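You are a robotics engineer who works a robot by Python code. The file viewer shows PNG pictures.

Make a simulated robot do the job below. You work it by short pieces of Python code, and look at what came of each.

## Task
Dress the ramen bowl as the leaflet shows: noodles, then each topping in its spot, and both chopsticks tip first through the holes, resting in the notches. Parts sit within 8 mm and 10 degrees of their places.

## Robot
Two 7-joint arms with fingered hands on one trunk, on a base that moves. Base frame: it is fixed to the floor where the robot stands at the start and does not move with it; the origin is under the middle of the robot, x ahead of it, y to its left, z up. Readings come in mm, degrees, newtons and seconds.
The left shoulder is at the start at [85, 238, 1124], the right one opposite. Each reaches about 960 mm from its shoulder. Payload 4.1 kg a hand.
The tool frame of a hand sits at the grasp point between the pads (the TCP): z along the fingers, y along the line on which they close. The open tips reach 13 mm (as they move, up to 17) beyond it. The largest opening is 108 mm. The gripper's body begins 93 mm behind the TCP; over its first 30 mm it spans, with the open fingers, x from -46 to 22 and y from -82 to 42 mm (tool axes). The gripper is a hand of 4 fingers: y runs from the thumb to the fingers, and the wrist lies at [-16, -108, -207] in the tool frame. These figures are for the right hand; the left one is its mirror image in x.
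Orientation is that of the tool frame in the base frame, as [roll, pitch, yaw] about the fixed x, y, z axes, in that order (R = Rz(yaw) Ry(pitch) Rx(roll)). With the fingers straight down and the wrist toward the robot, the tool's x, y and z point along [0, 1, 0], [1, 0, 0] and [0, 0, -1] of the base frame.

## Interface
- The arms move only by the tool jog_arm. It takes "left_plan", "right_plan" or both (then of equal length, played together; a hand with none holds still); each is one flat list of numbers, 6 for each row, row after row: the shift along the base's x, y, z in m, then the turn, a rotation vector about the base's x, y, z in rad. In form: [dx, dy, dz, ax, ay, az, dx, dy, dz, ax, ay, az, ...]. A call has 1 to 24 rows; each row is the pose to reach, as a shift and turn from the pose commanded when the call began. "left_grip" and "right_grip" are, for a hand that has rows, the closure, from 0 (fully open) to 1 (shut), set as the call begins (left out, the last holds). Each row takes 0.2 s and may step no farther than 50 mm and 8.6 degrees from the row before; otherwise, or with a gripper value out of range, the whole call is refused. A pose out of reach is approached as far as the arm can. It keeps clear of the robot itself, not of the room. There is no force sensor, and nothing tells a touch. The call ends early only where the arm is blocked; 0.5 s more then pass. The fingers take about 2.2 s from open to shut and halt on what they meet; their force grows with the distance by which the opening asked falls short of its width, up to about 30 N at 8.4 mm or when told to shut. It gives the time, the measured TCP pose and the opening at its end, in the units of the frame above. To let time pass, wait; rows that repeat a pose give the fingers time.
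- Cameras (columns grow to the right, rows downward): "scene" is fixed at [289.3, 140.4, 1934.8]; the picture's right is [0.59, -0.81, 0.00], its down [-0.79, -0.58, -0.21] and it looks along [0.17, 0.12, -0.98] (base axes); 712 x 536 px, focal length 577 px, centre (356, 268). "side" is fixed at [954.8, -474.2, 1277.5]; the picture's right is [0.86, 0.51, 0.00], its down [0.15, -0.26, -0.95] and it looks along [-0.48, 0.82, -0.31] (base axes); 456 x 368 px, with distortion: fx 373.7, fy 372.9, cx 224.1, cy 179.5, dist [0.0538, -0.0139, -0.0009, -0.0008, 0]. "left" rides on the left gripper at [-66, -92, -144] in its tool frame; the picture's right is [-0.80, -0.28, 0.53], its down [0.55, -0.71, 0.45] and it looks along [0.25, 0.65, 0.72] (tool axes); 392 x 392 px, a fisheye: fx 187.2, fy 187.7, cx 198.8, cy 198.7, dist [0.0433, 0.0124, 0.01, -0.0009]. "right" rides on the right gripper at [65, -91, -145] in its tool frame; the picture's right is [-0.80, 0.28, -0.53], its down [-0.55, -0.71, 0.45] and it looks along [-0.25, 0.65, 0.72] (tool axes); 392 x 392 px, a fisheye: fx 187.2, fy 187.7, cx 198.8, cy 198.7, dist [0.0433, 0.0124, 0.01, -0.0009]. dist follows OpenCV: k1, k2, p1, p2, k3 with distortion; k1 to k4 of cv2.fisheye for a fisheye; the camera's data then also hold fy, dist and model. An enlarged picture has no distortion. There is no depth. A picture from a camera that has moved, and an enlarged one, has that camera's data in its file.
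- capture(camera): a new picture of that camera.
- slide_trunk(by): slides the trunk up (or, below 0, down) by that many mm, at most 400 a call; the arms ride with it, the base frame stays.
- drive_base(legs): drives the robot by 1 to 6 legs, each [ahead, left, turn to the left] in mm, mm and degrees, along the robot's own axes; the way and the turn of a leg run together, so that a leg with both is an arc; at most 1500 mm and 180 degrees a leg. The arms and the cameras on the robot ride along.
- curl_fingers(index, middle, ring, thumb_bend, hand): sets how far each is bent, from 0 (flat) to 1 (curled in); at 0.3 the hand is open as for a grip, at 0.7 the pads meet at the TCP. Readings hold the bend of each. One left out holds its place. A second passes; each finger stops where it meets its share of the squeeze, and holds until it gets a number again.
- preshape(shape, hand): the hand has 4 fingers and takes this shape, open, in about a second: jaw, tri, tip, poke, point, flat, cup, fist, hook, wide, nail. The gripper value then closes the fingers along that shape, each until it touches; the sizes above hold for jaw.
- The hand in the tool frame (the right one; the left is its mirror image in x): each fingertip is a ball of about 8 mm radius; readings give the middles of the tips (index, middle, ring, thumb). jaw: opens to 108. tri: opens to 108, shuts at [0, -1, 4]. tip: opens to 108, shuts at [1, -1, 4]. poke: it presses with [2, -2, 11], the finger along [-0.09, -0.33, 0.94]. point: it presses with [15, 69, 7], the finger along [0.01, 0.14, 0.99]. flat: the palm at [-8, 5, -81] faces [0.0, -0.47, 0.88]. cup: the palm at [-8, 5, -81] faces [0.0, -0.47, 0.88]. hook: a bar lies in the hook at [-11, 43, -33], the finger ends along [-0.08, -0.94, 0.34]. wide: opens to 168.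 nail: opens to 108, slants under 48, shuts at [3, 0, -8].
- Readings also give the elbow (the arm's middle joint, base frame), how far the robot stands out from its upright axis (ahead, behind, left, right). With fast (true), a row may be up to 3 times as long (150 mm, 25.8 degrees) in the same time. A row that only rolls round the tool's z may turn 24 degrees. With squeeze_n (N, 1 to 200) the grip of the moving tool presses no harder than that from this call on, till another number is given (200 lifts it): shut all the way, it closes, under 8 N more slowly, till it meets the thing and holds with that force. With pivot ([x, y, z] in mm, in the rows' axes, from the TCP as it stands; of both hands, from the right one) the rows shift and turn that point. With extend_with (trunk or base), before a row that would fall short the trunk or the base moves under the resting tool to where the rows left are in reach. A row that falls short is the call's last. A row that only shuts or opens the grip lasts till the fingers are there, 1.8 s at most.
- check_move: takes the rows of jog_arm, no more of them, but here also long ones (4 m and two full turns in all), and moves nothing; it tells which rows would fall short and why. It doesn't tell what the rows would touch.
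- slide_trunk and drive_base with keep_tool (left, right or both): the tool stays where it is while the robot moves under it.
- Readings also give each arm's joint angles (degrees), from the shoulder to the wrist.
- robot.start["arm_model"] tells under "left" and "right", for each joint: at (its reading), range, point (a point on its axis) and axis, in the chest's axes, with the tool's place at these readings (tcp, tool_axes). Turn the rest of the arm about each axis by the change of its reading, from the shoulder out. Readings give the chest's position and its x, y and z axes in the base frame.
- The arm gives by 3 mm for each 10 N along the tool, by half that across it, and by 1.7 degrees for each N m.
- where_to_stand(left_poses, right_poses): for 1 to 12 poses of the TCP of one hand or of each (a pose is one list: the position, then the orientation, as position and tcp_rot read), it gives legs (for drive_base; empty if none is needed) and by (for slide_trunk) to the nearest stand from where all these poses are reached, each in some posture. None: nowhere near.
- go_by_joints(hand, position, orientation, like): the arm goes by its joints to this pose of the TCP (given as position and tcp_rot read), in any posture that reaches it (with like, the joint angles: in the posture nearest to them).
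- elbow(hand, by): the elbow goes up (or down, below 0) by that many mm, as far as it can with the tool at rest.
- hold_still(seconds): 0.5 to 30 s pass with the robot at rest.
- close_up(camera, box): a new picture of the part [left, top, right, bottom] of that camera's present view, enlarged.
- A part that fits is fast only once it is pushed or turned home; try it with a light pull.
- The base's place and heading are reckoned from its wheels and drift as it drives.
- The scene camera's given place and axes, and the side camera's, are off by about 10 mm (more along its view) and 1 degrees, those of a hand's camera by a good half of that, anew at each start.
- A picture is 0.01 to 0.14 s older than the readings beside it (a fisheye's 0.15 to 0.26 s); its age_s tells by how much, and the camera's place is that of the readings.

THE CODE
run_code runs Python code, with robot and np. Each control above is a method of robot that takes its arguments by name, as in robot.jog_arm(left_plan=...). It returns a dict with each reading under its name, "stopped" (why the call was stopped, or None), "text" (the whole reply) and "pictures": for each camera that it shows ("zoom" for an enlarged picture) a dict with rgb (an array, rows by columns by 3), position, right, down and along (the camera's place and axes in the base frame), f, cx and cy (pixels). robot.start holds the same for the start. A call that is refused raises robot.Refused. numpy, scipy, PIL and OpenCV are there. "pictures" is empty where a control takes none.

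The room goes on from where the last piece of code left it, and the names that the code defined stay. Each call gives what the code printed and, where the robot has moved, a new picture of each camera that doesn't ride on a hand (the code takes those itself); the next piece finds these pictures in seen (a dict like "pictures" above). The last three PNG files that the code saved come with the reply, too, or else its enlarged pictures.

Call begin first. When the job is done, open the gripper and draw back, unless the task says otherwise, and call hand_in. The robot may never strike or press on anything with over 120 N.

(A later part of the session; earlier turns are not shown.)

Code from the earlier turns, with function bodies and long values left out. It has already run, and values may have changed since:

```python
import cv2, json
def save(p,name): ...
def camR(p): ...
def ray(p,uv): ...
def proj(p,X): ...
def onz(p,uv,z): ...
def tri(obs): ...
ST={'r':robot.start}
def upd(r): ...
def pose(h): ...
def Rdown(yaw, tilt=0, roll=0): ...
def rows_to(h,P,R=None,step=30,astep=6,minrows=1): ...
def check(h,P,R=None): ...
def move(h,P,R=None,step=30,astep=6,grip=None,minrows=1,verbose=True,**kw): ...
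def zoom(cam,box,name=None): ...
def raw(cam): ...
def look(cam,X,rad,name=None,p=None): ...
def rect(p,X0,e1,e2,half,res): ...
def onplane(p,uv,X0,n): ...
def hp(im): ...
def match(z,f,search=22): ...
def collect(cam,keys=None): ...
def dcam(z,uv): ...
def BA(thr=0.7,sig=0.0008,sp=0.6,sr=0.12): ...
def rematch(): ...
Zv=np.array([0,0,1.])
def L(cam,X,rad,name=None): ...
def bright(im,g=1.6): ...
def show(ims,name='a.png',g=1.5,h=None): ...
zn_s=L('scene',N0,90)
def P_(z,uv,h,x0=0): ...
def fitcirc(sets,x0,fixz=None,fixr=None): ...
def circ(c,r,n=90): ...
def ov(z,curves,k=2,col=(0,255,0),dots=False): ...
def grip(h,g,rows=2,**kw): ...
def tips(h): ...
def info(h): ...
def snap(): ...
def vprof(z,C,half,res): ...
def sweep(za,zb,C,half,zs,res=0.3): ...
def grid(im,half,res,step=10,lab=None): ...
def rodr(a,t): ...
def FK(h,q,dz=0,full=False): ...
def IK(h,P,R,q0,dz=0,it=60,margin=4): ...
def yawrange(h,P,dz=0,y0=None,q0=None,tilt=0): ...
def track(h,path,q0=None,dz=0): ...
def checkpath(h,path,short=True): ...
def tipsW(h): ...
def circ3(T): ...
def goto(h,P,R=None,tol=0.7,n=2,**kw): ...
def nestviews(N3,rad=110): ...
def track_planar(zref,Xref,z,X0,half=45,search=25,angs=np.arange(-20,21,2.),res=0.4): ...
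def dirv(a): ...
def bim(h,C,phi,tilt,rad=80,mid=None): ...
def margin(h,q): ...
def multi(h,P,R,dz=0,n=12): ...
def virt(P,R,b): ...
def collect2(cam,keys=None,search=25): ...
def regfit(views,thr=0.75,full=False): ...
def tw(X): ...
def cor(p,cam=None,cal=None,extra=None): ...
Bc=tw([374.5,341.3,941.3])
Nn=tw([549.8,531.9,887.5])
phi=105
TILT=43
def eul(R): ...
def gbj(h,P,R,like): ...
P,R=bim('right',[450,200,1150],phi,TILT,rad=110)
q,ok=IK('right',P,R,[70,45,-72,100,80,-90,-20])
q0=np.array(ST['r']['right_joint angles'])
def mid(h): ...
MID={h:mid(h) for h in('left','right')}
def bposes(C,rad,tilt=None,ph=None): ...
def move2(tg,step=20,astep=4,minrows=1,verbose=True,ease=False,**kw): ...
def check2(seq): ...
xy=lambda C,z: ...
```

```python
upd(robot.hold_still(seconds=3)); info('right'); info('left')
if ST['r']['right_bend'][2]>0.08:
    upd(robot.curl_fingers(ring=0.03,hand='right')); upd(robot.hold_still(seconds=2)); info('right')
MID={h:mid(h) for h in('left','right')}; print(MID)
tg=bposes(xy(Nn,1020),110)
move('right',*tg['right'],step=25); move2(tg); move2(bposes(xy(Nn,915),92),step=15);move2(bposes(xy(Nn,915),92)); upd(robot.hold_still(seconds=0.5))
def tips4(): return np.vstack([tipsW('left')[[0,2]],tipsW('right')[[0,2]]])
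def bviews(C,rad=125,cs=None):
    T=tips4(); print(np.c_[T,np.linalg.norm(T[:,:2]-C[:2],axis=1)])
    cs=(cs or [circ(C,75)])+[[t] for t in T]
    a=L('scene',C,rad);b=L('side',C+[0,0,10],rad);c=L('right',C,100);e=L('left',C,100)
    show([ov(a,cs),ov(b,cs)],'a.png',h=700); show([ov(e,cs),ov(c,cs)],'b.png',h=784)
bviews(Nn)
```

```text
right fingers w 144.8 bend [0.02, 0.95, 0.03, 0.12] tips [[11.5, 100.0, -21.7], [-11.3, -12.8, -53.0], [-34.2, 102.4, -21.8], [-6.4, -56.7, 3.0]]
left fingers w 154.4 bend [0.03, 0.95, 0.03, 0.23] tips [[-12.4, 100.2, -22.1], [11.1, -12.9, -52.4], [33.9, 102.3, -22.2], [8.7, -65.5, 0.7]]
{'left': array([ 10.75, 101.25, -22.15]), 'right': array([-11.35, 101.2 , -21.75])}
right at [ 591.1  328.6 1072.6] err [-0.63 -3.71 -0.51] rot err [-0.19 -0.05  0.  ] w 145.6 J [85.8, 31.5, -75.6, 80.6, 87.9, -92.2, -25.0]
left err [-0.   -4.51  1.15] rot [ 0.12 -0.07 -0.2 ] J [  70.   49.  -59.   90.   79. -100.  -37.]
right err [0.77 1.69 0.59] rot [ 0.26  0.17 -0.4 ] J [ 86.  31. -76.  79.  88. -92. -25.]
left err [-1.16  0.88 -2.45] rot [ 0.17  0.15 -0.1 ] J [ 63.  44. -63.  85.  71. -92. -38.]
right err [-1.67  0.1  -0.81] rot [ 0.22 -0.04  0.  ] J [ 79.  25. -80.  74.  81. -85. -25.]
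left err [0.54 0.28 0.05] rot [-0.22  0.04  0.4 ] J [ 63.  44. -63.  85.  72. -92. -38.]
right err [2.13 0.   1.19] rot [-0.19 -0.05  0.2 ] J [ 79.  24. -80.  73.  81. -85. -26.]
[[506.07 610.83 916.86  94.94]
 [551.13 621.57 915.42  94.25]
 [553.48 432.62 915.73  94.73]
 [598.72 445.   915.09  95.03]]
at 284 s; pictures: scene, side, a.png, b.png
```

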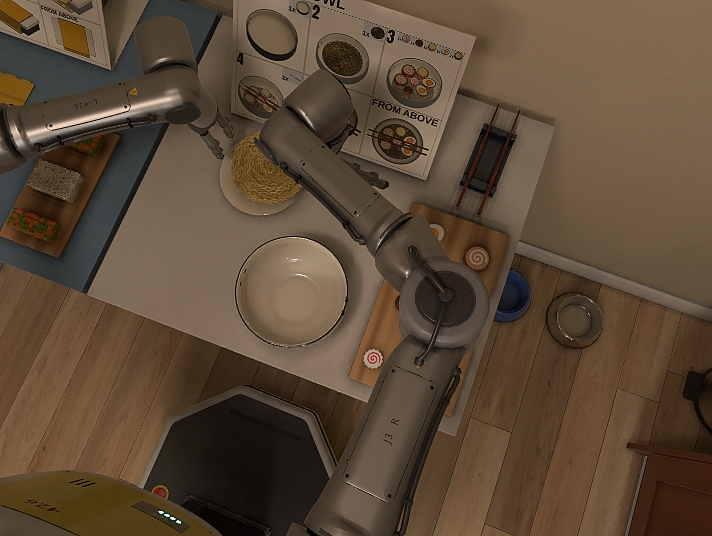

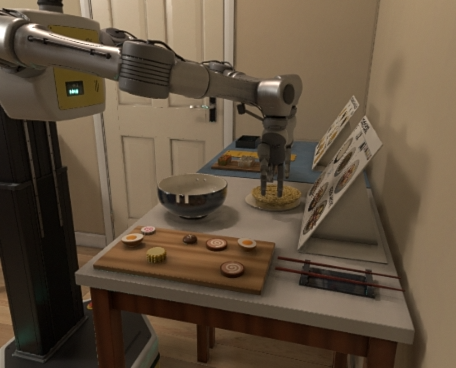

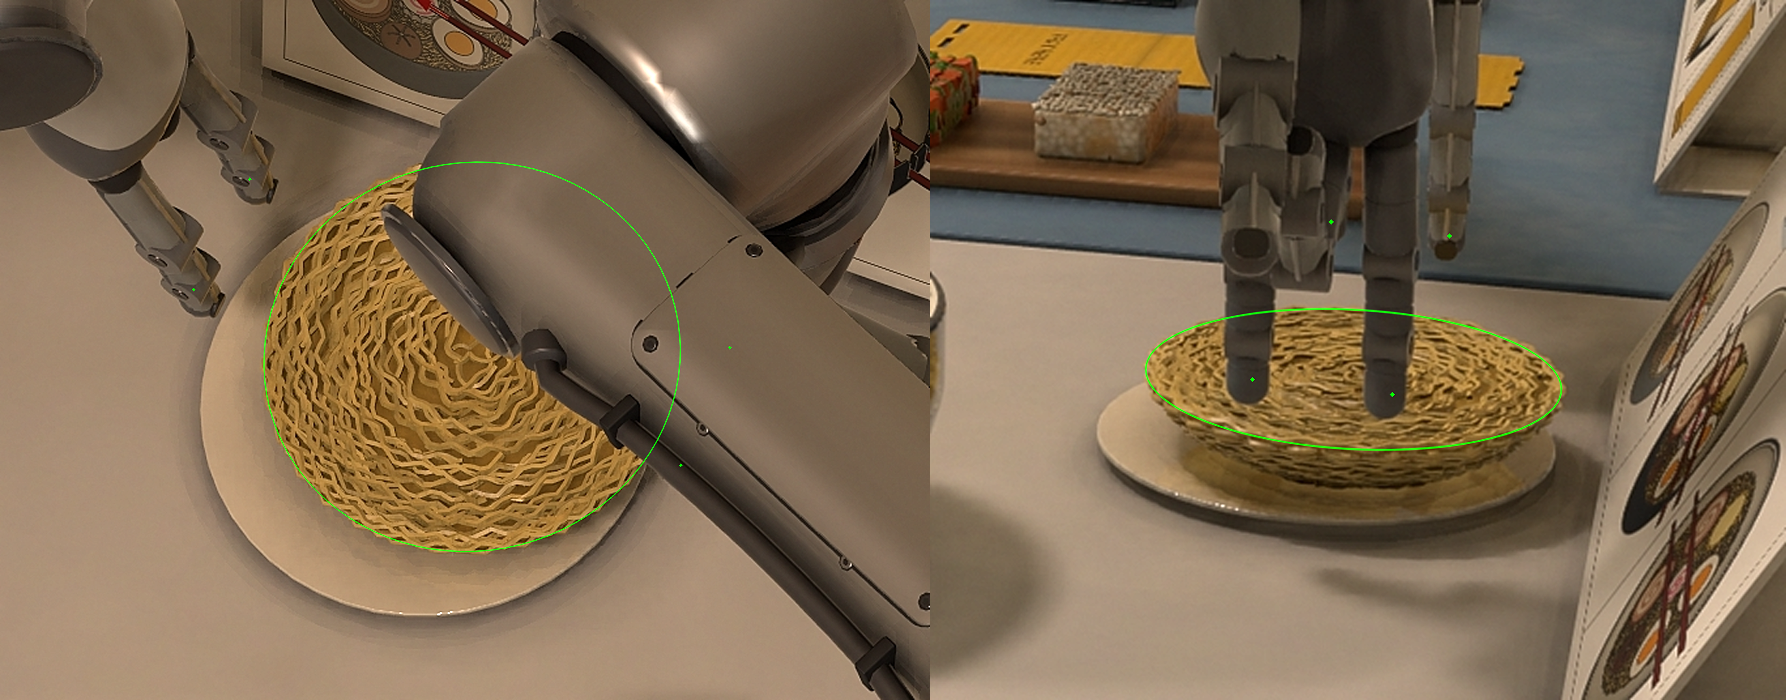

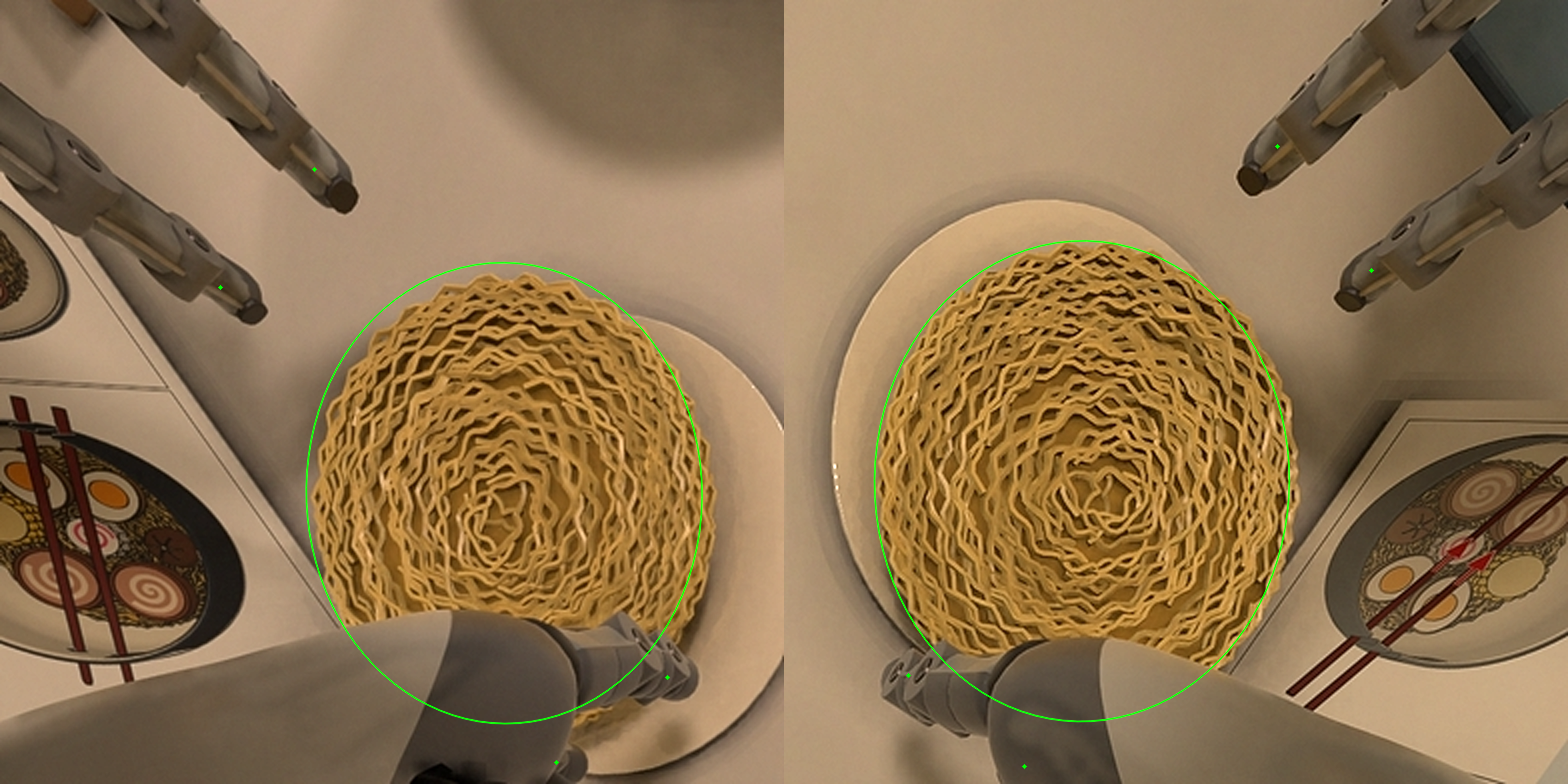

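```python
D=dirv(phi)
def rel2(dl,dr,n=3,ease=False,wl=(0,0,0),wr=(0,0,0),**kw):
    s=np.arange(1,n+1)/n
    if ease: s=s*s*(3-2*s)
    return upd(robot.jog_arm(left_plan=[float(x) for f in s for x in np.r_[np.array(dl)/1000*f,np.array(wl)*f]],right_plan=[float(x) for f in s for x in np.r_[np.array(dr)/1000*f,np.array(wr)*f]],**kw))
def stat():
    T=tips4(); l=T[:2].mean(0); r_=T[2:].mean(0); e=l-r_
    print('sep %.1f lat %.1f dz %.1f'%(e@D,e@np.cross(Zv,D),e[2]),'mid',(l+r_)/2,'tipsY L',tips('left')[[0,2],1],'R',tips('right')[[0,2],1],'tilt',[round(float(np.degrees(np.arcsin(-pose(h)[1].apply([0,1,0])[2]))),1) for h in('left','right')])
move2(bposes(xy(Nn,880),90),step=8); move2(bposes(xy(Nn,880),85),step=3); stat()
for i in range(5):
    rel2(-2*D,2*D,n=2); stat()
bviews(Nn)
```

```text
left err [-0.28 -1.69 -1.15] rot [-0.24  0.14 -0.2 ] J [ 61.  41. -64.  83.  69. -89. -39.]
right err [ 0.74 -0.93 -1.01] rot [-0.19 -0.05  0.1 ] J [ 77.  22. -82.  70.  80. -82. -27.]
left err [0.13 0.84 1.45] rot [-0.14 -0.24 -0.2 ] J [ 61.  41. -64.  83.  69. -90. -38.]
right err [0.24 0.04 0.79] rot [ 0.05  0.22 -0.2 ] J [ 77.  22. -82.  70.  80. -82. -27.]
sep 169.5 lat 0.2 dz 0.4 mid [551.33 528.17 881.6 ] tipsY L [100.2 102.3] R [100.8 102.4] tilt [42.8, 42.9]
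sep 166.4 lat -1.7 dz 0.3 mid [551.43 527.92 880.85] tipsY L [100.2 102.3] R [100.8 102.4] tilt [42.8, 42.9]
sep 159.0 lat -2.6 dz -0.8 mid [551.47 529.46 880.91] tipsY L [100.2 102.2] R [100.8 102.4] tilt [43.0, 42.9]
sep 160.0 lat -4.3 dz 0.1 mid [549.18 530.48 879.53] tipsY L [100.2 100.1] R [104.  100.8] tilt [43.1, 43.0]
sep 162.1 lat -4.1 dz -1.1 mid [550.11 529.83 880.37] tipsY L [100.  100.8] R [100.1  99.8] tilt [43.4, 43.2]
sep 160.3 lat 0.6 dz 0.5 mid [551.87 531.31 879.6 ] tipsY L [98.4 97.9] R [100.  103.3] tilt [43.4, 43.3]
[[508.26 601.92 880.08  86.09]
 [553.42 615.34 879.64  88.05]
 [549.45 446.6  880.27  80.74]
 [596.37 461.36 878.43  79.93]]
at 291 s; pictures: scene, side, a.png, b.png
```

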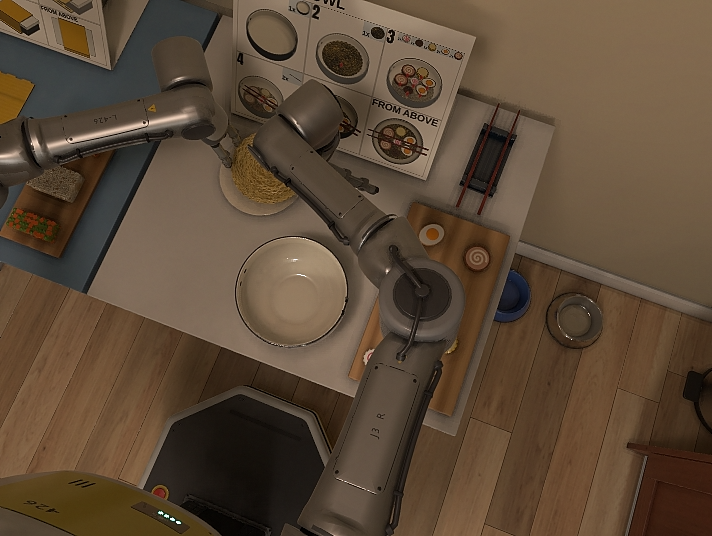

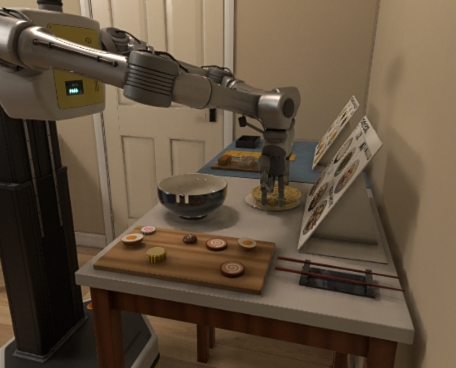

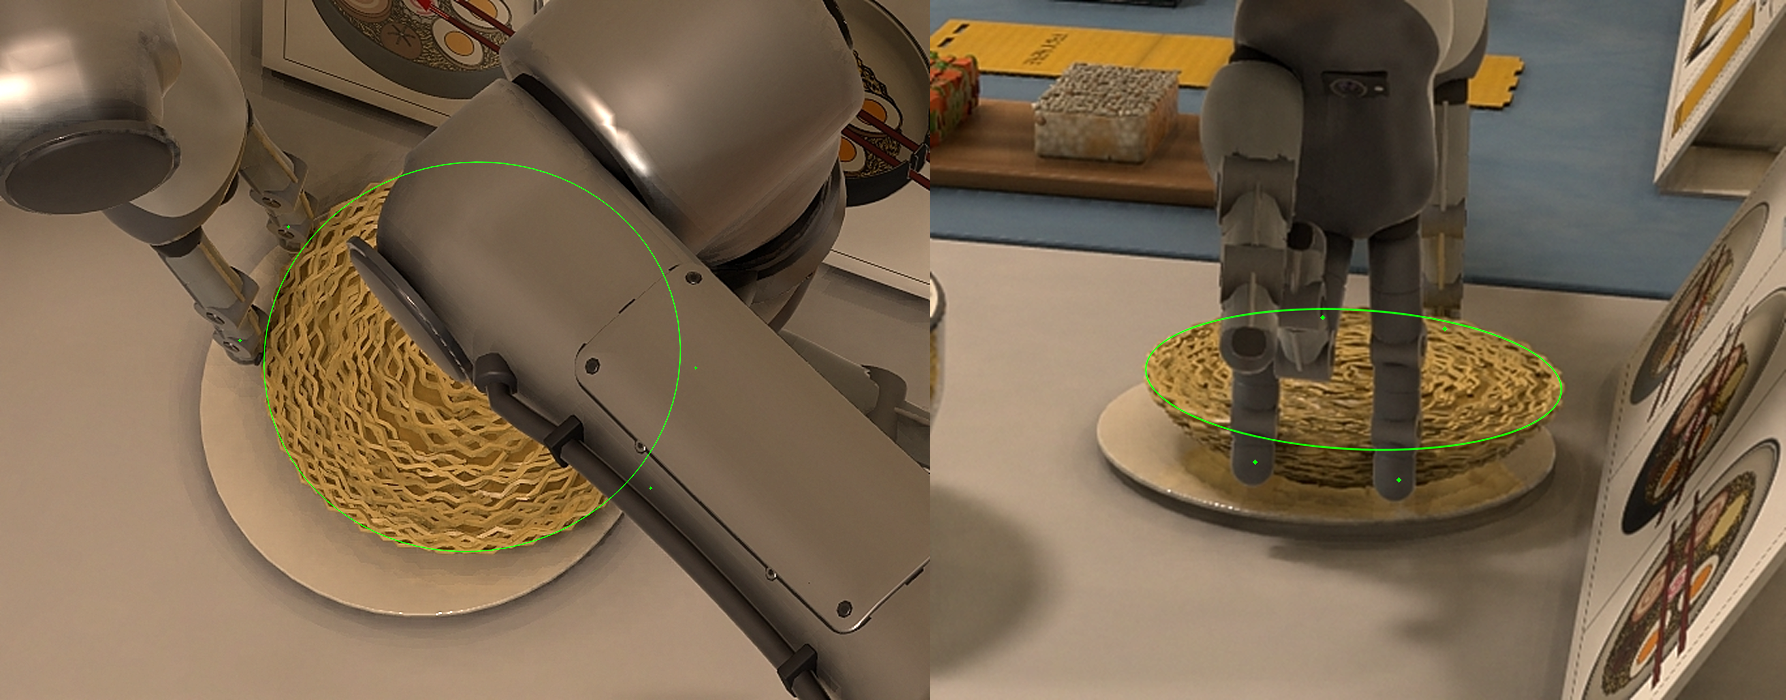

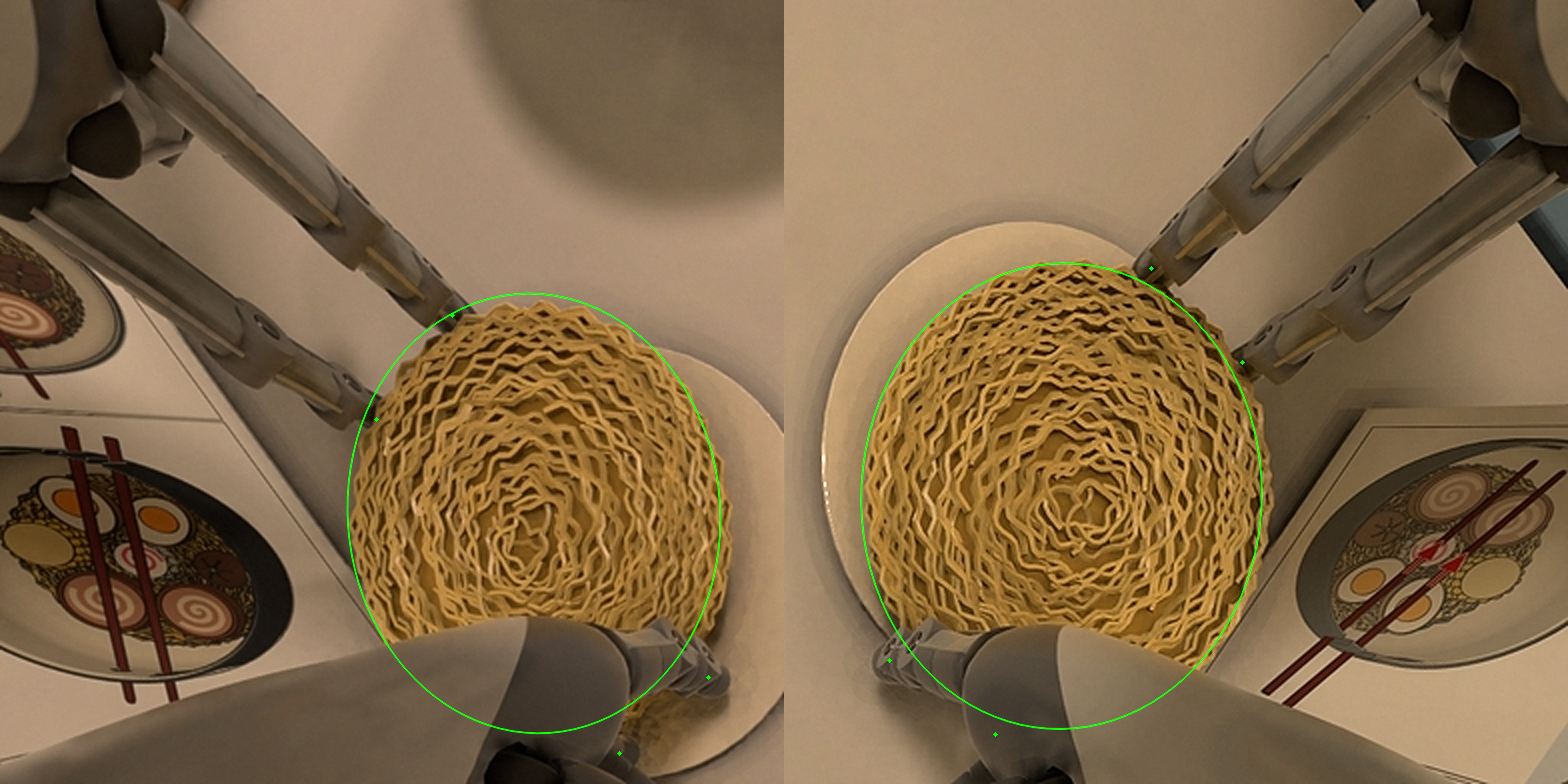

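```python
bx=None
def fixedzoom(cam,box): 
    z=zoom(cam,box); z['cam']=cam; return cor(z,cam)
pc=cor(raw('right'),'right'); uv=proj(pc,circ(Nn,85)); boxR=[*uv.min(0),*uv.max(0)]
pc=cor(raw('left'),'left'); uv=proj(pc,circ(Nn,85)); boxL=[*uv.min(0),*uv.max(0)]
z0=fixedzoom('right',boxR); y0=fixedzoom('left',boxL)
def shift(a,b):
    A=hp(a['rgb']);B=hp(b['rgb']); c=cv2.matchTemplate(B,A[130:250,130:250],cv2.TM_CCOEFF_NORMED); iy,ix=np.unravel_index(np.argmax(c),c.shape); return int(ix-130),int(iy-130),round(float(c.max()),2)
rel2([0,0,12],[0,0,12],n=6); stat()
z1=fixedzoom('right',boxR); print(shift(z0,z1),shift(y0,fixedzoom('left',boxL)))
upd(robot.hold_still(seconds=8)); stat()
z2=fixedzoom('right',boxR); print(shift(z0,z2),shift(y0,fixedzoom('left',boxL)))
bviews(Nn+[0,0,12])
```

```text
sep 161.1 lat 2.3 dz -1.0 mid [551.21 532.51 890.81] tipsY L [96.3 96.5] R [ 99.9 100.8] tilt [43.6, 43.4]
(3, 3, 0.25) (9, 2, 0.37)
sep 160.9 lat -1.8 dz -0.1 mid [550.04 532.39 893.56] tipsY L [95.6 96. ] R [ 99.7 100.8] tilt [43.2, 43.0]
(-19, -78, 0.18) (16, 31, 0.18)
[[508.78 604.39 893.97  87.99]
 [551.36 616.28 893.04  88.96]
 [547.3  448.62 894.54  78.8 ]
 [592.74 460.25 892.7   78.88]]
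at 301 s; pictures: scene, side, a.png, b.png
```

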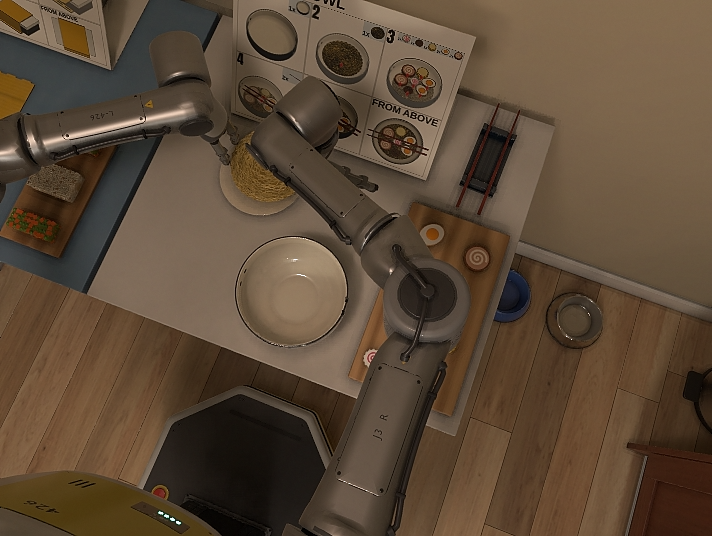

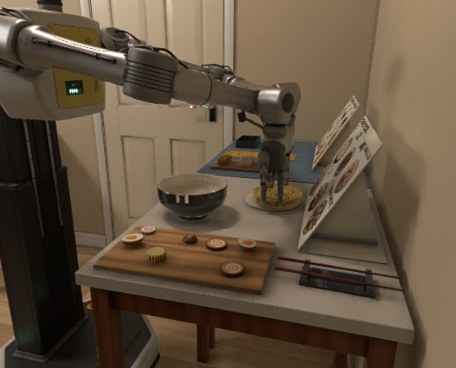

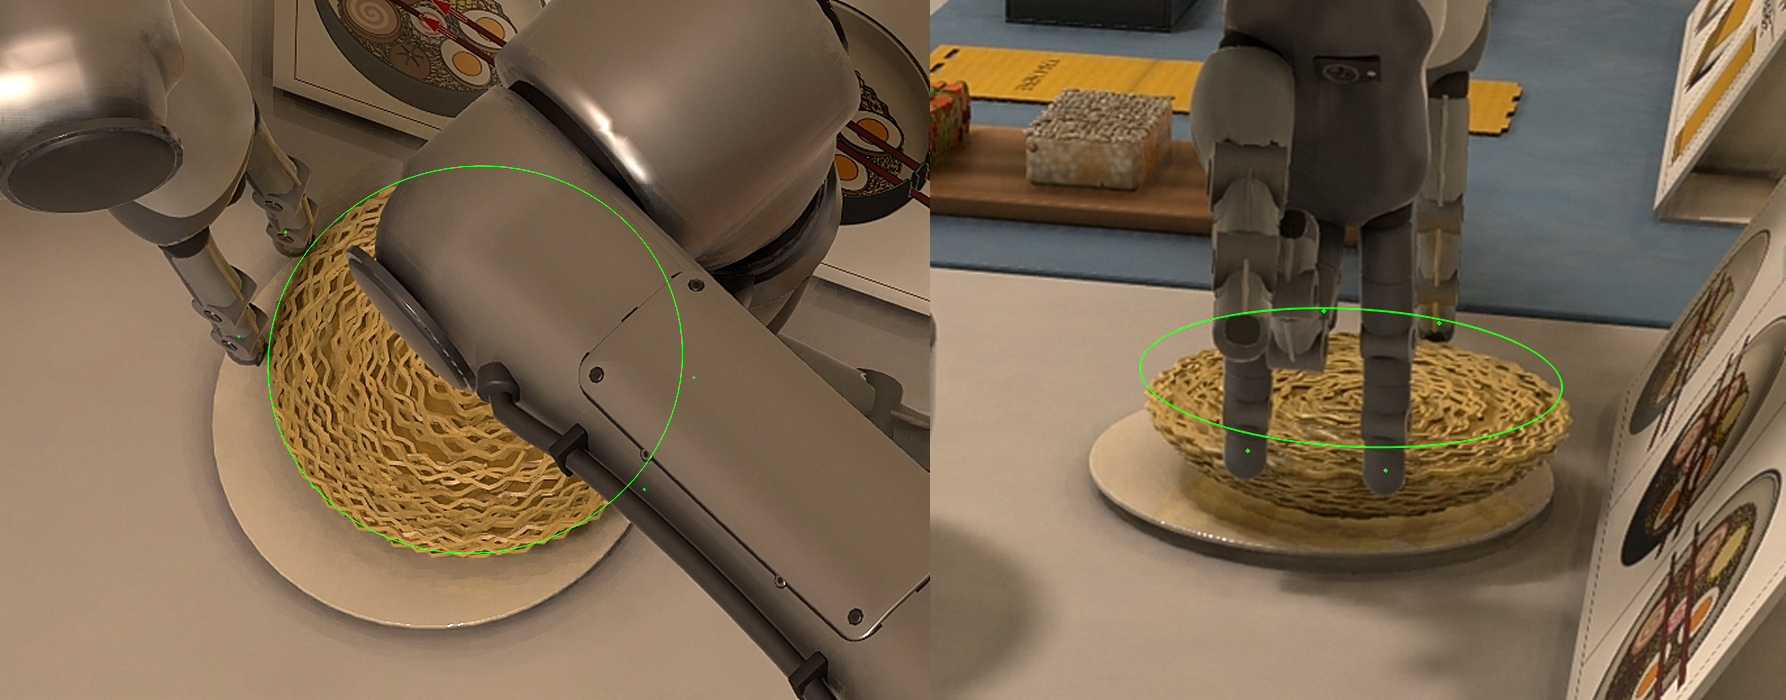

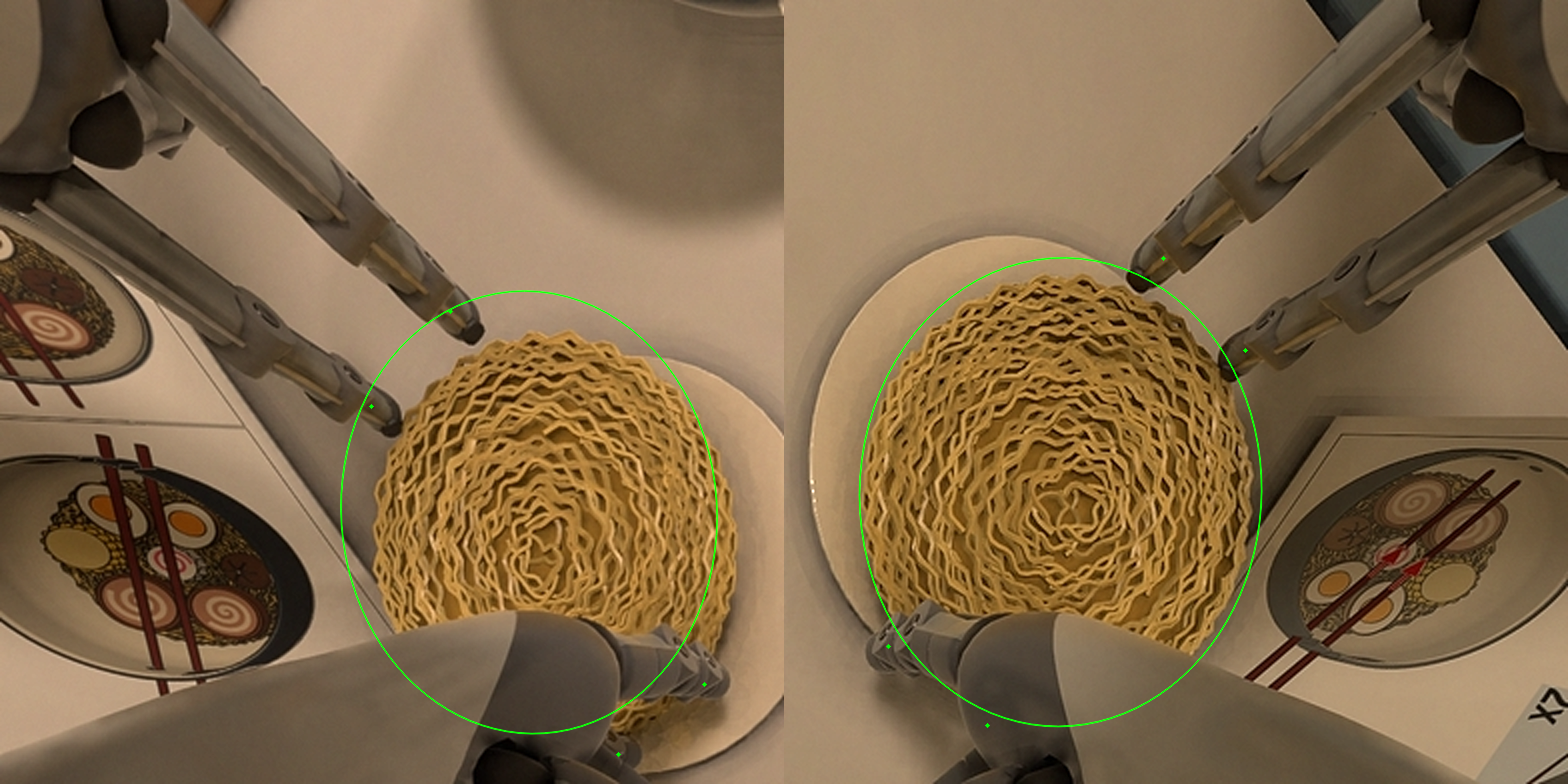

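```python
rel2(15*D,-15*D,n=4); stat(); upd(robot.hold_still(seconds=2)); stat()
rel2([0,0,0],[0,0,0],n=1,squeeze_n=200); upd(robot.hold_still(seconds=1)); stat(); info('left');info('right')
for h in('left','right'): upd(robot.curl_fingers(index=0.0,ring=0.0,hand=h))
upd(robot.hold_still(seconds=1)); info('left');info('right')
print(ST['r']['text'])
```

```text
sep 180.8 lat -2.2 dz 0.4 mid [550.75 530.19 892.87] tipsY L [ 97.  102.4] R [ 99.7 103.9] tilt [43.1, 42.8]
sep 180.9 lat -3.1 dz 0.4 mid [550.33 530.15 892.78] tipsY L [ 97.  102.4] R [ 99.7 103.7] tilt [43.1, 42.8]
sep 180.9 lat -3.1 dz 0.4 mid [550.33 530.15 892.78] tipsY L [ 97.  102.4] R [ 99.7 103.7] tilt [43.1, 42.8]
left fingers w 141.0 bend [0.06, 0.95, 0.03, 0.12] tips [[-10.5, 97.0, -18.5], [11.1, -12.9, -52.4], [34.2, 102.4, -22.2], [7.2, -55.9, 3.4]]
right fingers w 145.2 bend [0.03, 0.95, 0.0, 0.12] tips [[12.5, 99.7, -22.5], [-11.3, -12.8, -53.0], [-34.0, 103.7, -23.3], [-6.4, -56.7, 3.0]]
left fingers w 149.1 bend [0.0, 0.95, 0.0, 0.11] tips [[-12.7, 104.3, -26.3], [11.1, -12.9, -52.4], [35.4, 105.0, -26.3], [6.7, -55.7, 2.6]]
right fingers w 150.6 bend [0.0, 0.95, 0.0, 0.07] tips [[12.3, 104.0, -25.1], [-11.3, -12.8, -53.0], [-34.8, 107.4, -27.6], [-6.5, -58.6, 1.4]]
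clock: 309.5
left_position: [494.3, 698.6, 946.2]
left_tcp_rot: [-136.9, -0.1, 15.1]
left_width: 149.1
left_shape: fingers
left_bend: [0.0, 0.95, 0.0, 0.11]
left_fingertips: [[-12.7, 104.3, -26.3], [11.1, -12.9, -52.4], [35.4, 105.0, -26.3], [6.7, -55.7, 2.6]]
left_joint angles: [61.8, 42.3, -63.6, 83.7, 69.6, -90.7, -38.2]
left_elbow: [198.9, 760.1, 1203.4]
right_position: [585.2, 352.5, 944.9]
right_tcp_rot: [-137.2, 0.0, -165.0]
right_width: 150.6
right_shape: fingers
right_bend: [0.0, 0.95, 0.0, 0.07]
right_fingertips: [[12.3, 104.0, -25.1], [-11.3, -12.8, -53.0], [-34.8, 107.4, -27.6], [-6.5, -58.6, 1.4]]
right_joint angles: [77.4, 22.9, -80.7, 71.8, 80.1, -83.0, -26.2]
right_elbow: [419.8, 114.8, 1244.2]
trunk travel left (down, up): [-806.0, 134.0]
robot x, y, heading: [-100.1, 256.3, 14.2]
stands out: [750.0, 289.0, 490.0, 337.0]
chest position: [-92.3, 261.2, 1299.6]
chest axes: [[0.9691, 0.2467, -0.0053], [-0.2467, 0.9691, -0.0009], [0.0049, 0.0021, 1.0]]
at 309 s; pictures: scene, side
```

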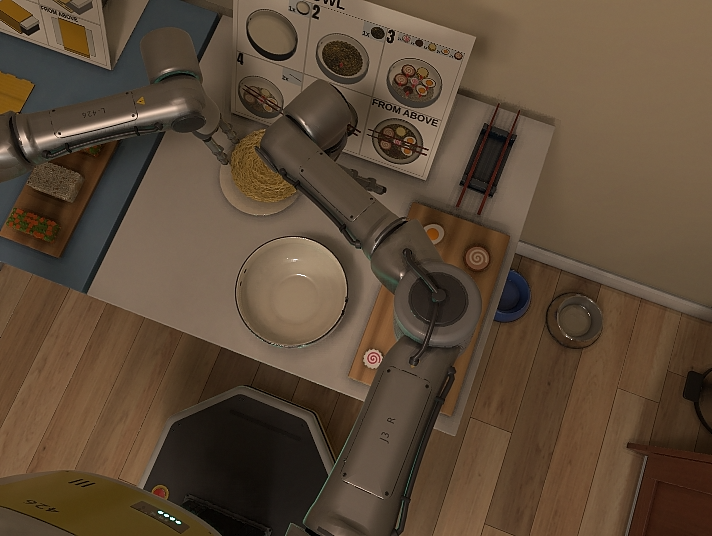

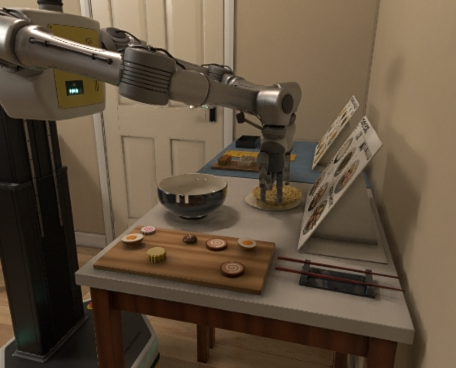

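```python
rel2([0,0,120],[0,0,120],n=8)
rel2(60*D,-150*D-[100,0,0],n=10)
ims=[]
for shp in('flat','cup','hook','fist'):
    upd(robot.preshape(shape=shp,hand='right')); upd(robot.hold_still(seconds=2.5)); info('right')
    p,R=pose('right'); c=p+R.apply([-10,15,-65])
    zl=L('left',c,130); zs_=L('scene',c,130); zd=L('side',c,130)
    ims.append(np.vstack([cv2.resize(z['rgb'].astype(np.uint8),(420,int(420*z['rgb'].shape[0]/z['rgb'].shape[1]))) for z in (zl,zd)]))
show(ims,'a.png')
```

```text
right flat w 103.7 bend [0.0, 0.0, 0.0, 0.3] tips [[12.3, 104.0, -25.1], [-12.0, 115.1, -21.4], [-34.8, 107.4, -27.6], [14.3, 54.3, -30.2]]
right cup w 59.9 bend [0.0, 0.0, 0.0, 0.77] tips [[22.1, 104.6, -28.7], [-10.1, 114.6, -20.9], [-40.5, 109.0, -30.3], [10.0, 37.1, -14.5]]
right hook w 39.8 bend [0.43, 0.52, 0.57, 0.78] tips [[9.0, 51.0, -13.5], [-10.9, 39.6, -11.1], [-30.8, 33.8, -17.4], [11.5, 43.0, -20.9]]
right fist w 0.4 bend [0.74, 0.99, 1.0, 0.98] tips [[7.9, 14.7, -18.1], [-11.1, -7.9, -60.7], [-26.1, -11.3, -68.0], [8.9, 23.3, -30.5]]
at 329 s; pictures: scene, side, a.png
```

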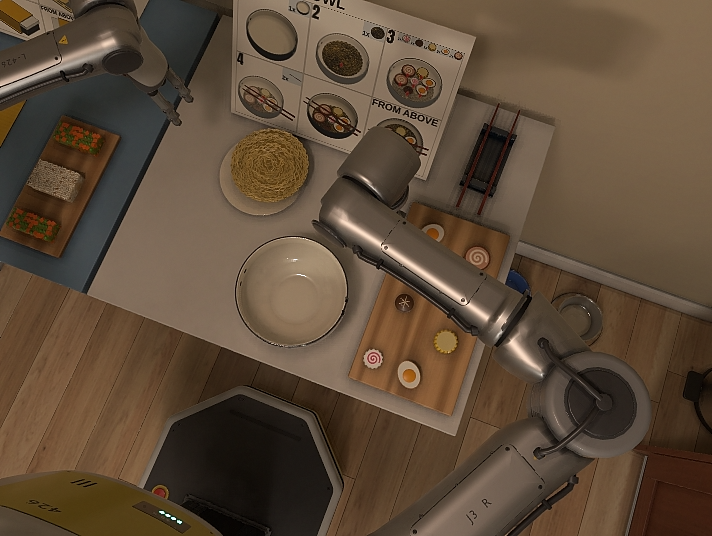

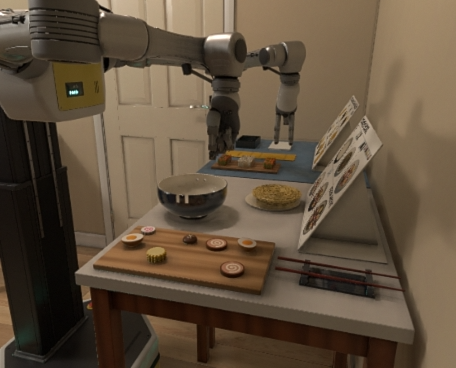

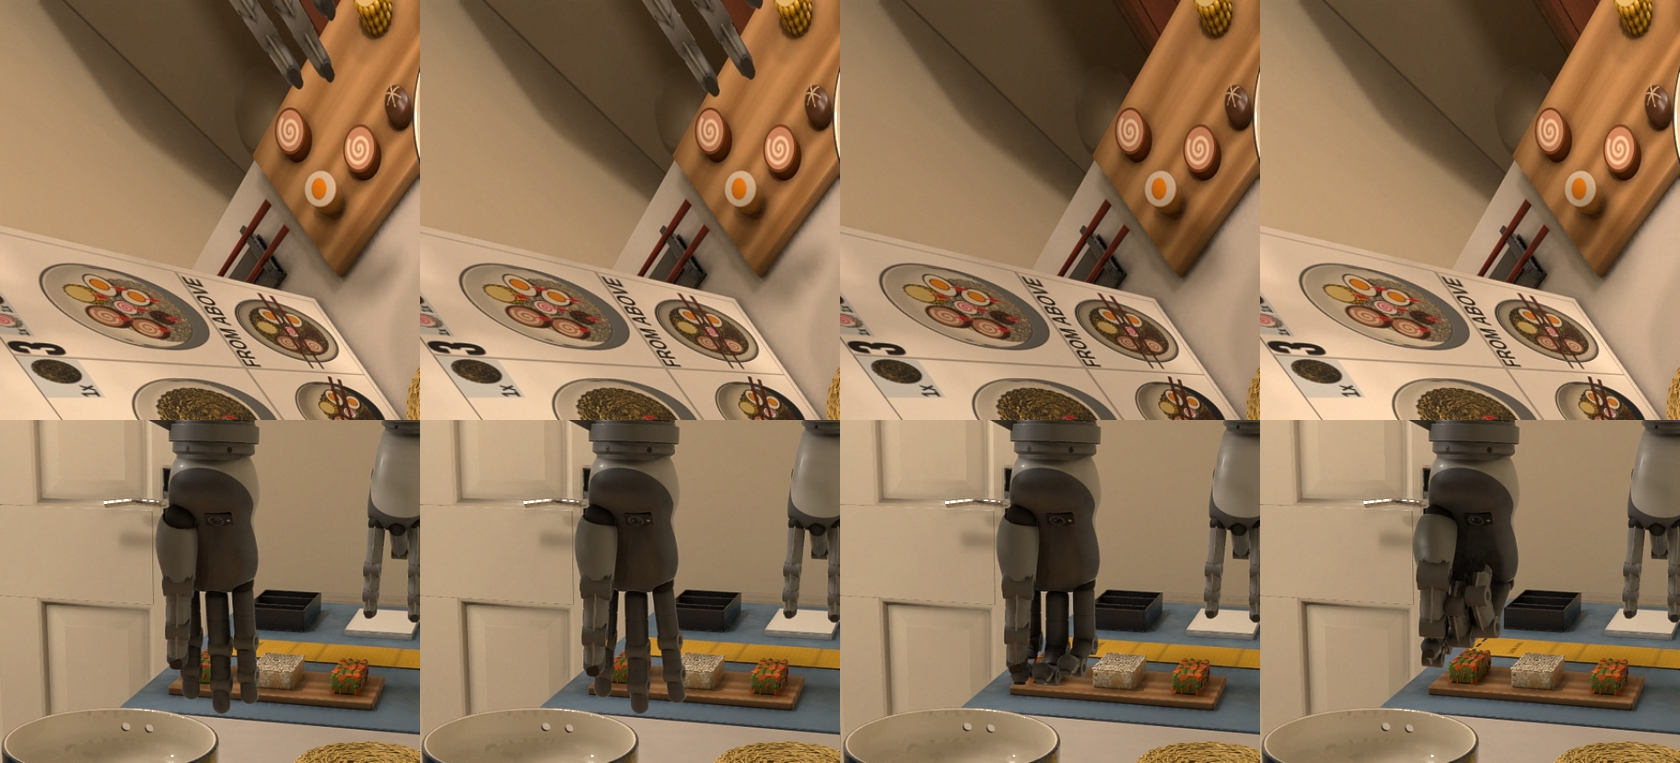

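```python
for h in('right','left'):
    upd(robot.preshape(shape='jaw',hand=h)); upd(robot.hold_still(seconds=2.5))
for h in('right','left'):
    upd(robot.preshape(shape='flat',hand=h)); upd(robot.hold_still(seconds=2.5))
    upd(robot.curl_fingers(middle=0.95,hand=h)); upd(robot.hold_still(seconds=3)); info(h)
MID={h:mid(h) for h in('left','right')}; print(MID)
TILT=50
def bim(h,C,phi,tilt,rad=80,mid=None):
    yaw=phi-180 if h=='right' else phi; R=Rdown(yaw,tilt)
    return np.array(C)+rad*dirv(yaw)-R.apply(mid if mid is not None else MID[h]),R
for h in('right','left'):
    q=[75,45,-70,100,-100,90,-45]
    for n,C,rad in(('above',xy(Nn,1000),110),('nest',xy(Nn,880),80),('bowlhi',xy(Bc,985),80),('bowl',xy(Bc,898),80)):
        q,ok=IK(h,*bim(h,C,phi,TILT,rad),q); print(h,n,ok,np.round(q),FK(h,q,0,True)[2][3].round())
FL={}
for h,C in(('right',[450,130,1150]),('left',[360,660,1150])):
    P,R=bim(h,C,phi,TILT,80); q,ok=IK(h,P,R,[75,45,-70,100,-100,90,-45]); FL[h]=(P,R,q); print(h,P,np.round(q),ok,pose(h)[0],ST['r'][h+'_joint angles'])
```

```text
right fingers w 33.3 bend [0.01, 0.92, 0.0, 0.74] tips [[12.1, 101.0, -22.3], [-10.7, -17.1, -46.6], [-34.7, 105.4, -26.1], [13.5, 53.6, -30.0]]
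left fingers w 33.7 bend [0.0, 0.94, 0.0, 0.74] tips [[-13.0, 101.9, -23.0], [11.4, -14.7, -49.9], [34.5, 105.5, -26.3], [-14.1, 52.8, -29.8]]
{'left': array([ 10.75, 103.7 , -24.65]), 'right': array([-11.15, 103.75, -25.5 ])}
right above True [ 81.  24. -66.  53. -90.  82. -48.] [ 427.  120. 1270.]
right nest True [ 75.  15. -70.  42. -92.  72. -53.] [ 406.  161. 1210.]
right bowlhi True [ 72.  52. -70. 111. -92.  75. -18.] [ 411.  -75. 1277.]
right bowl True [  66.   49.  -76.  108. -100.   68.  -20.] [ 406.  -71. 1233.]
left above True [ 73.  47. -65.  66. -85.  82. -57.] [ 213.  770. 1275.]
left nest True [ 67.  39. -69.  60. -88.  72. -59.] [ 226.  740. 1215.]
left bowlhi True [ 77.  40. -72. 106. -94.  75.  -9.] [ 246.  732. 1276.]
left bowl True [  71.   38.  -78.  103. -101.   69.  -11.] [ 241.  726. 1231.]
right [ 459.16  138.9  1213.09] [ 71.  84. -56. 106. -69.  89. -51.] True [ 525.1  209.3 1066.7] [79.5, 51.8, -74.5, 110.6, 87.9, -90.8, -16.0]
left [ 371.82  657.43 1213.59] [ 73.  81. -58.  97. -70.  90. -56.] True [ 478.3  757.8 1066.1] [68.0, 52.6, -58.2, 88.7, 78.5, -99.1, -42.0]
at 351 s; pictures: scene, side
```

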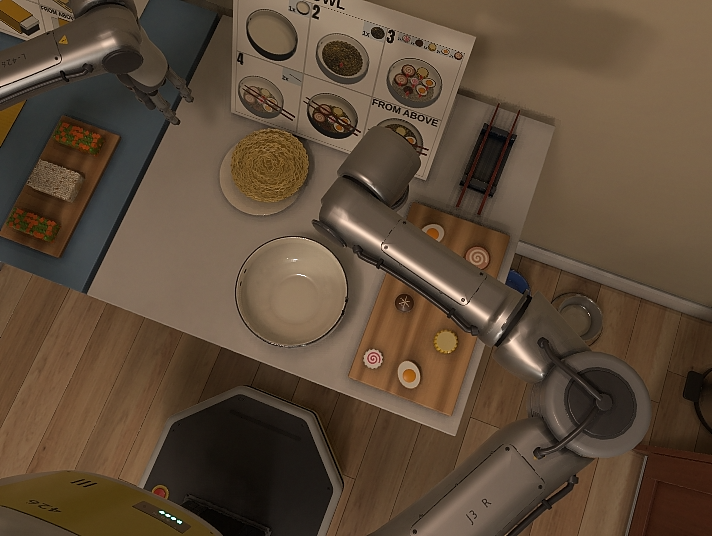

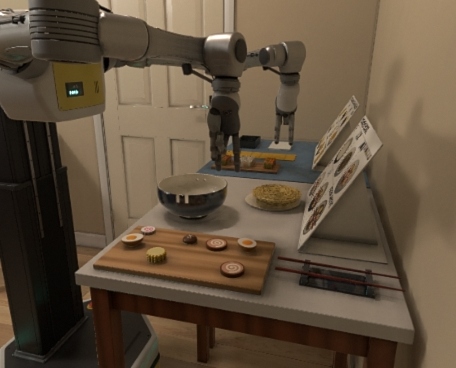

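```python
move('right',[490,60,1190]); move('left',[370,740,1190])
for h in('right','left'):
    try: gbj(h,*FL[h])
    except robot.Refused as e: print('refused',e)
print(check2([bposes(xy(Nn,1050),160),bposes(xy(Nn,1000),100),bposes(xy(Nn,880),90),bposes(xy(Nn,880),73),bposes(xy(Nn,985),73),bposes(xy((Nn+Bc)/2,985),73),bposes(xy(Bc,985),73),bposes(xy(Bc,898),73)]))
```

```text
right at [ 488.1   56.9 1188.1] err [-1.9 -3.1 -1.9] rot err  w 34.1 J [83.1, 77.2, -65.9, 124.7, 102.1, -96.3, -24.6]
left at [ 369.5  741.6 1188.8] err [-0.5  1.6 -1.2] rot err  w 33.9 J [74.8, 69.9, -56.7, 113.5, 95.4, -103.3, -29.4]
right at [458.4, 139.3, 1213.6] [-129.8, 0.1, 14.9] J [67.3, 83.9, -54.0, 106.9, -70.4, 87.6, -50.8] elbow [293.4, -236.1, 1380.4]
left at [371.2, 658.4, 1214.5] [-130.1, 0.0, -165.0] J [71.9, 81.5, -59.4, 97.8, -70.6, 88.5, -55.7] elbow [33.5, 874.2, 1382.0]
every row is in reach
left fingertips at the last pose, as now bent (base frame): [[379.0, 412.0, 898.0], [370.0, 356.0, 1004.0], [333.0, 402.0, 897.0], [388.0, 386.0, 939.0]]
right fingertips at the last pose, as now bent (base frame): [[417.0, 273.0, 897.0], [381.0, 318.0, 1004.0], [372.0, 259.0, 897.0], [412.0, 300.0, 939.0]]
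at 365 s; pictures: scene, side
```

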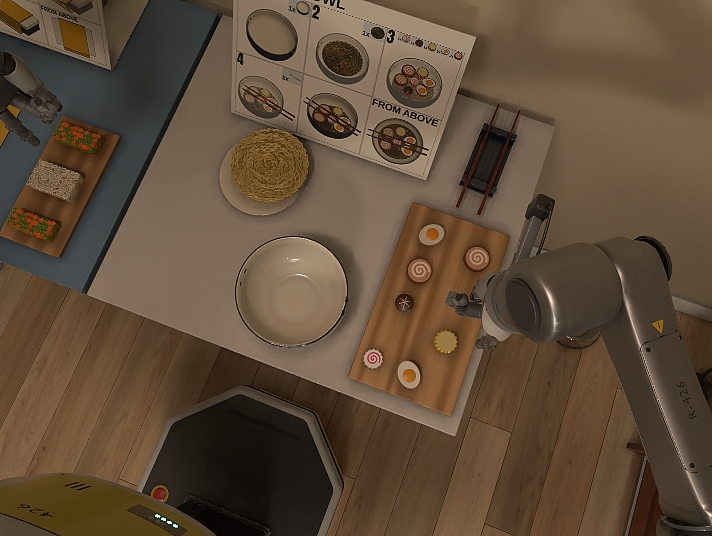

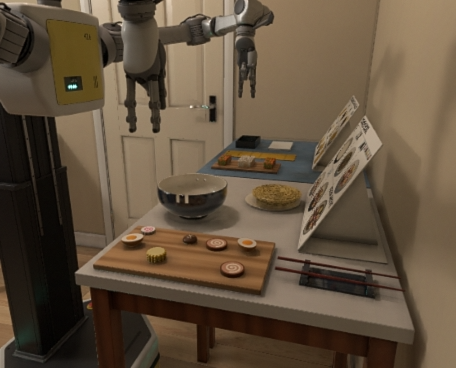

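```python
zn_s4=L('scene',Nn,110); b=track_planar(zn_s,[534.33,545.51,887.5],zn_s4,Nn,search=20); print(b); Nn=b[2]
tg=bposes(xy(Nn,1060),170); move2(tg,step=25)
move2(bposes(xy(Nn,1000),110),step=15); move2(bposes(xy(Nn,915),92),step=12); move2(bposes(xy(Nn,915),92)); upd(robot.hold_still(seconds=0.5)); stat()
bviews(Nn)
```

```text
(np.float32(0.9556991), np.float64(12.0), array([552.82, 530.65, 887.5 ]))
left err [ 1.46 -0.21 -1.09] rot [0.1  0.03 0.  ] J [ 76.  54. -65.  67. -80.  86. -62.]
right err [0.83 1.59 2.71] rot [-0.14 -0.25  0.3 ] J [ 83.  33. -67.  59. -85.  84. -49.]
left err [ 0.43  1.84 -0.29] rot [-0.41 -0.01 -0.2 ] J [ 73.  48. -67.  67. -83.  80. -58.]
right err [ 1.26 -3.17 -1.69] rot [-0.19 -0.05 -0.4 ] J [ 81.  24. -69.  54. -87.  79. -48.]
left err [-1.73 -0.77 -0.09] rot [ 0.12 -0.07  0.1 ] J [ 68.  43. -70.  64. -87.  73. -58.]
right err [-0.68 -0.06 -0.69] rot [-0.01  0.41  0.3 ] J [ 76.  18. -72.  46. -89.  73. -52.]
left err [ 1.57 -0.27  0.81] rot [ 0.12 -0.07  0.1 ] J [ 68.  42. -70.  63. -87.  74. -59.]
right err [-0.28 -1.36 -1.19] rot [ 0.29  0.08 -0.1 ] J [ 76.  18. -72.  47. -90.  73. -51.]
sep 185.8 lat -2.7 dz 3.1 mid [552.96 530.89 914.31] tipsY L [104.1 105.5] R [102.8 105.4] tilt [49.9, 50.3]
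[[553.44 626.39 916.09  95.74]
 [506.96 615.57 915.58  96.52]
 [597.78 448.35 913.07  93.78]
 [553.68 433.23 912.48  97.42]]
at 374 s; pictures: scene, side, a.png, b.png
```

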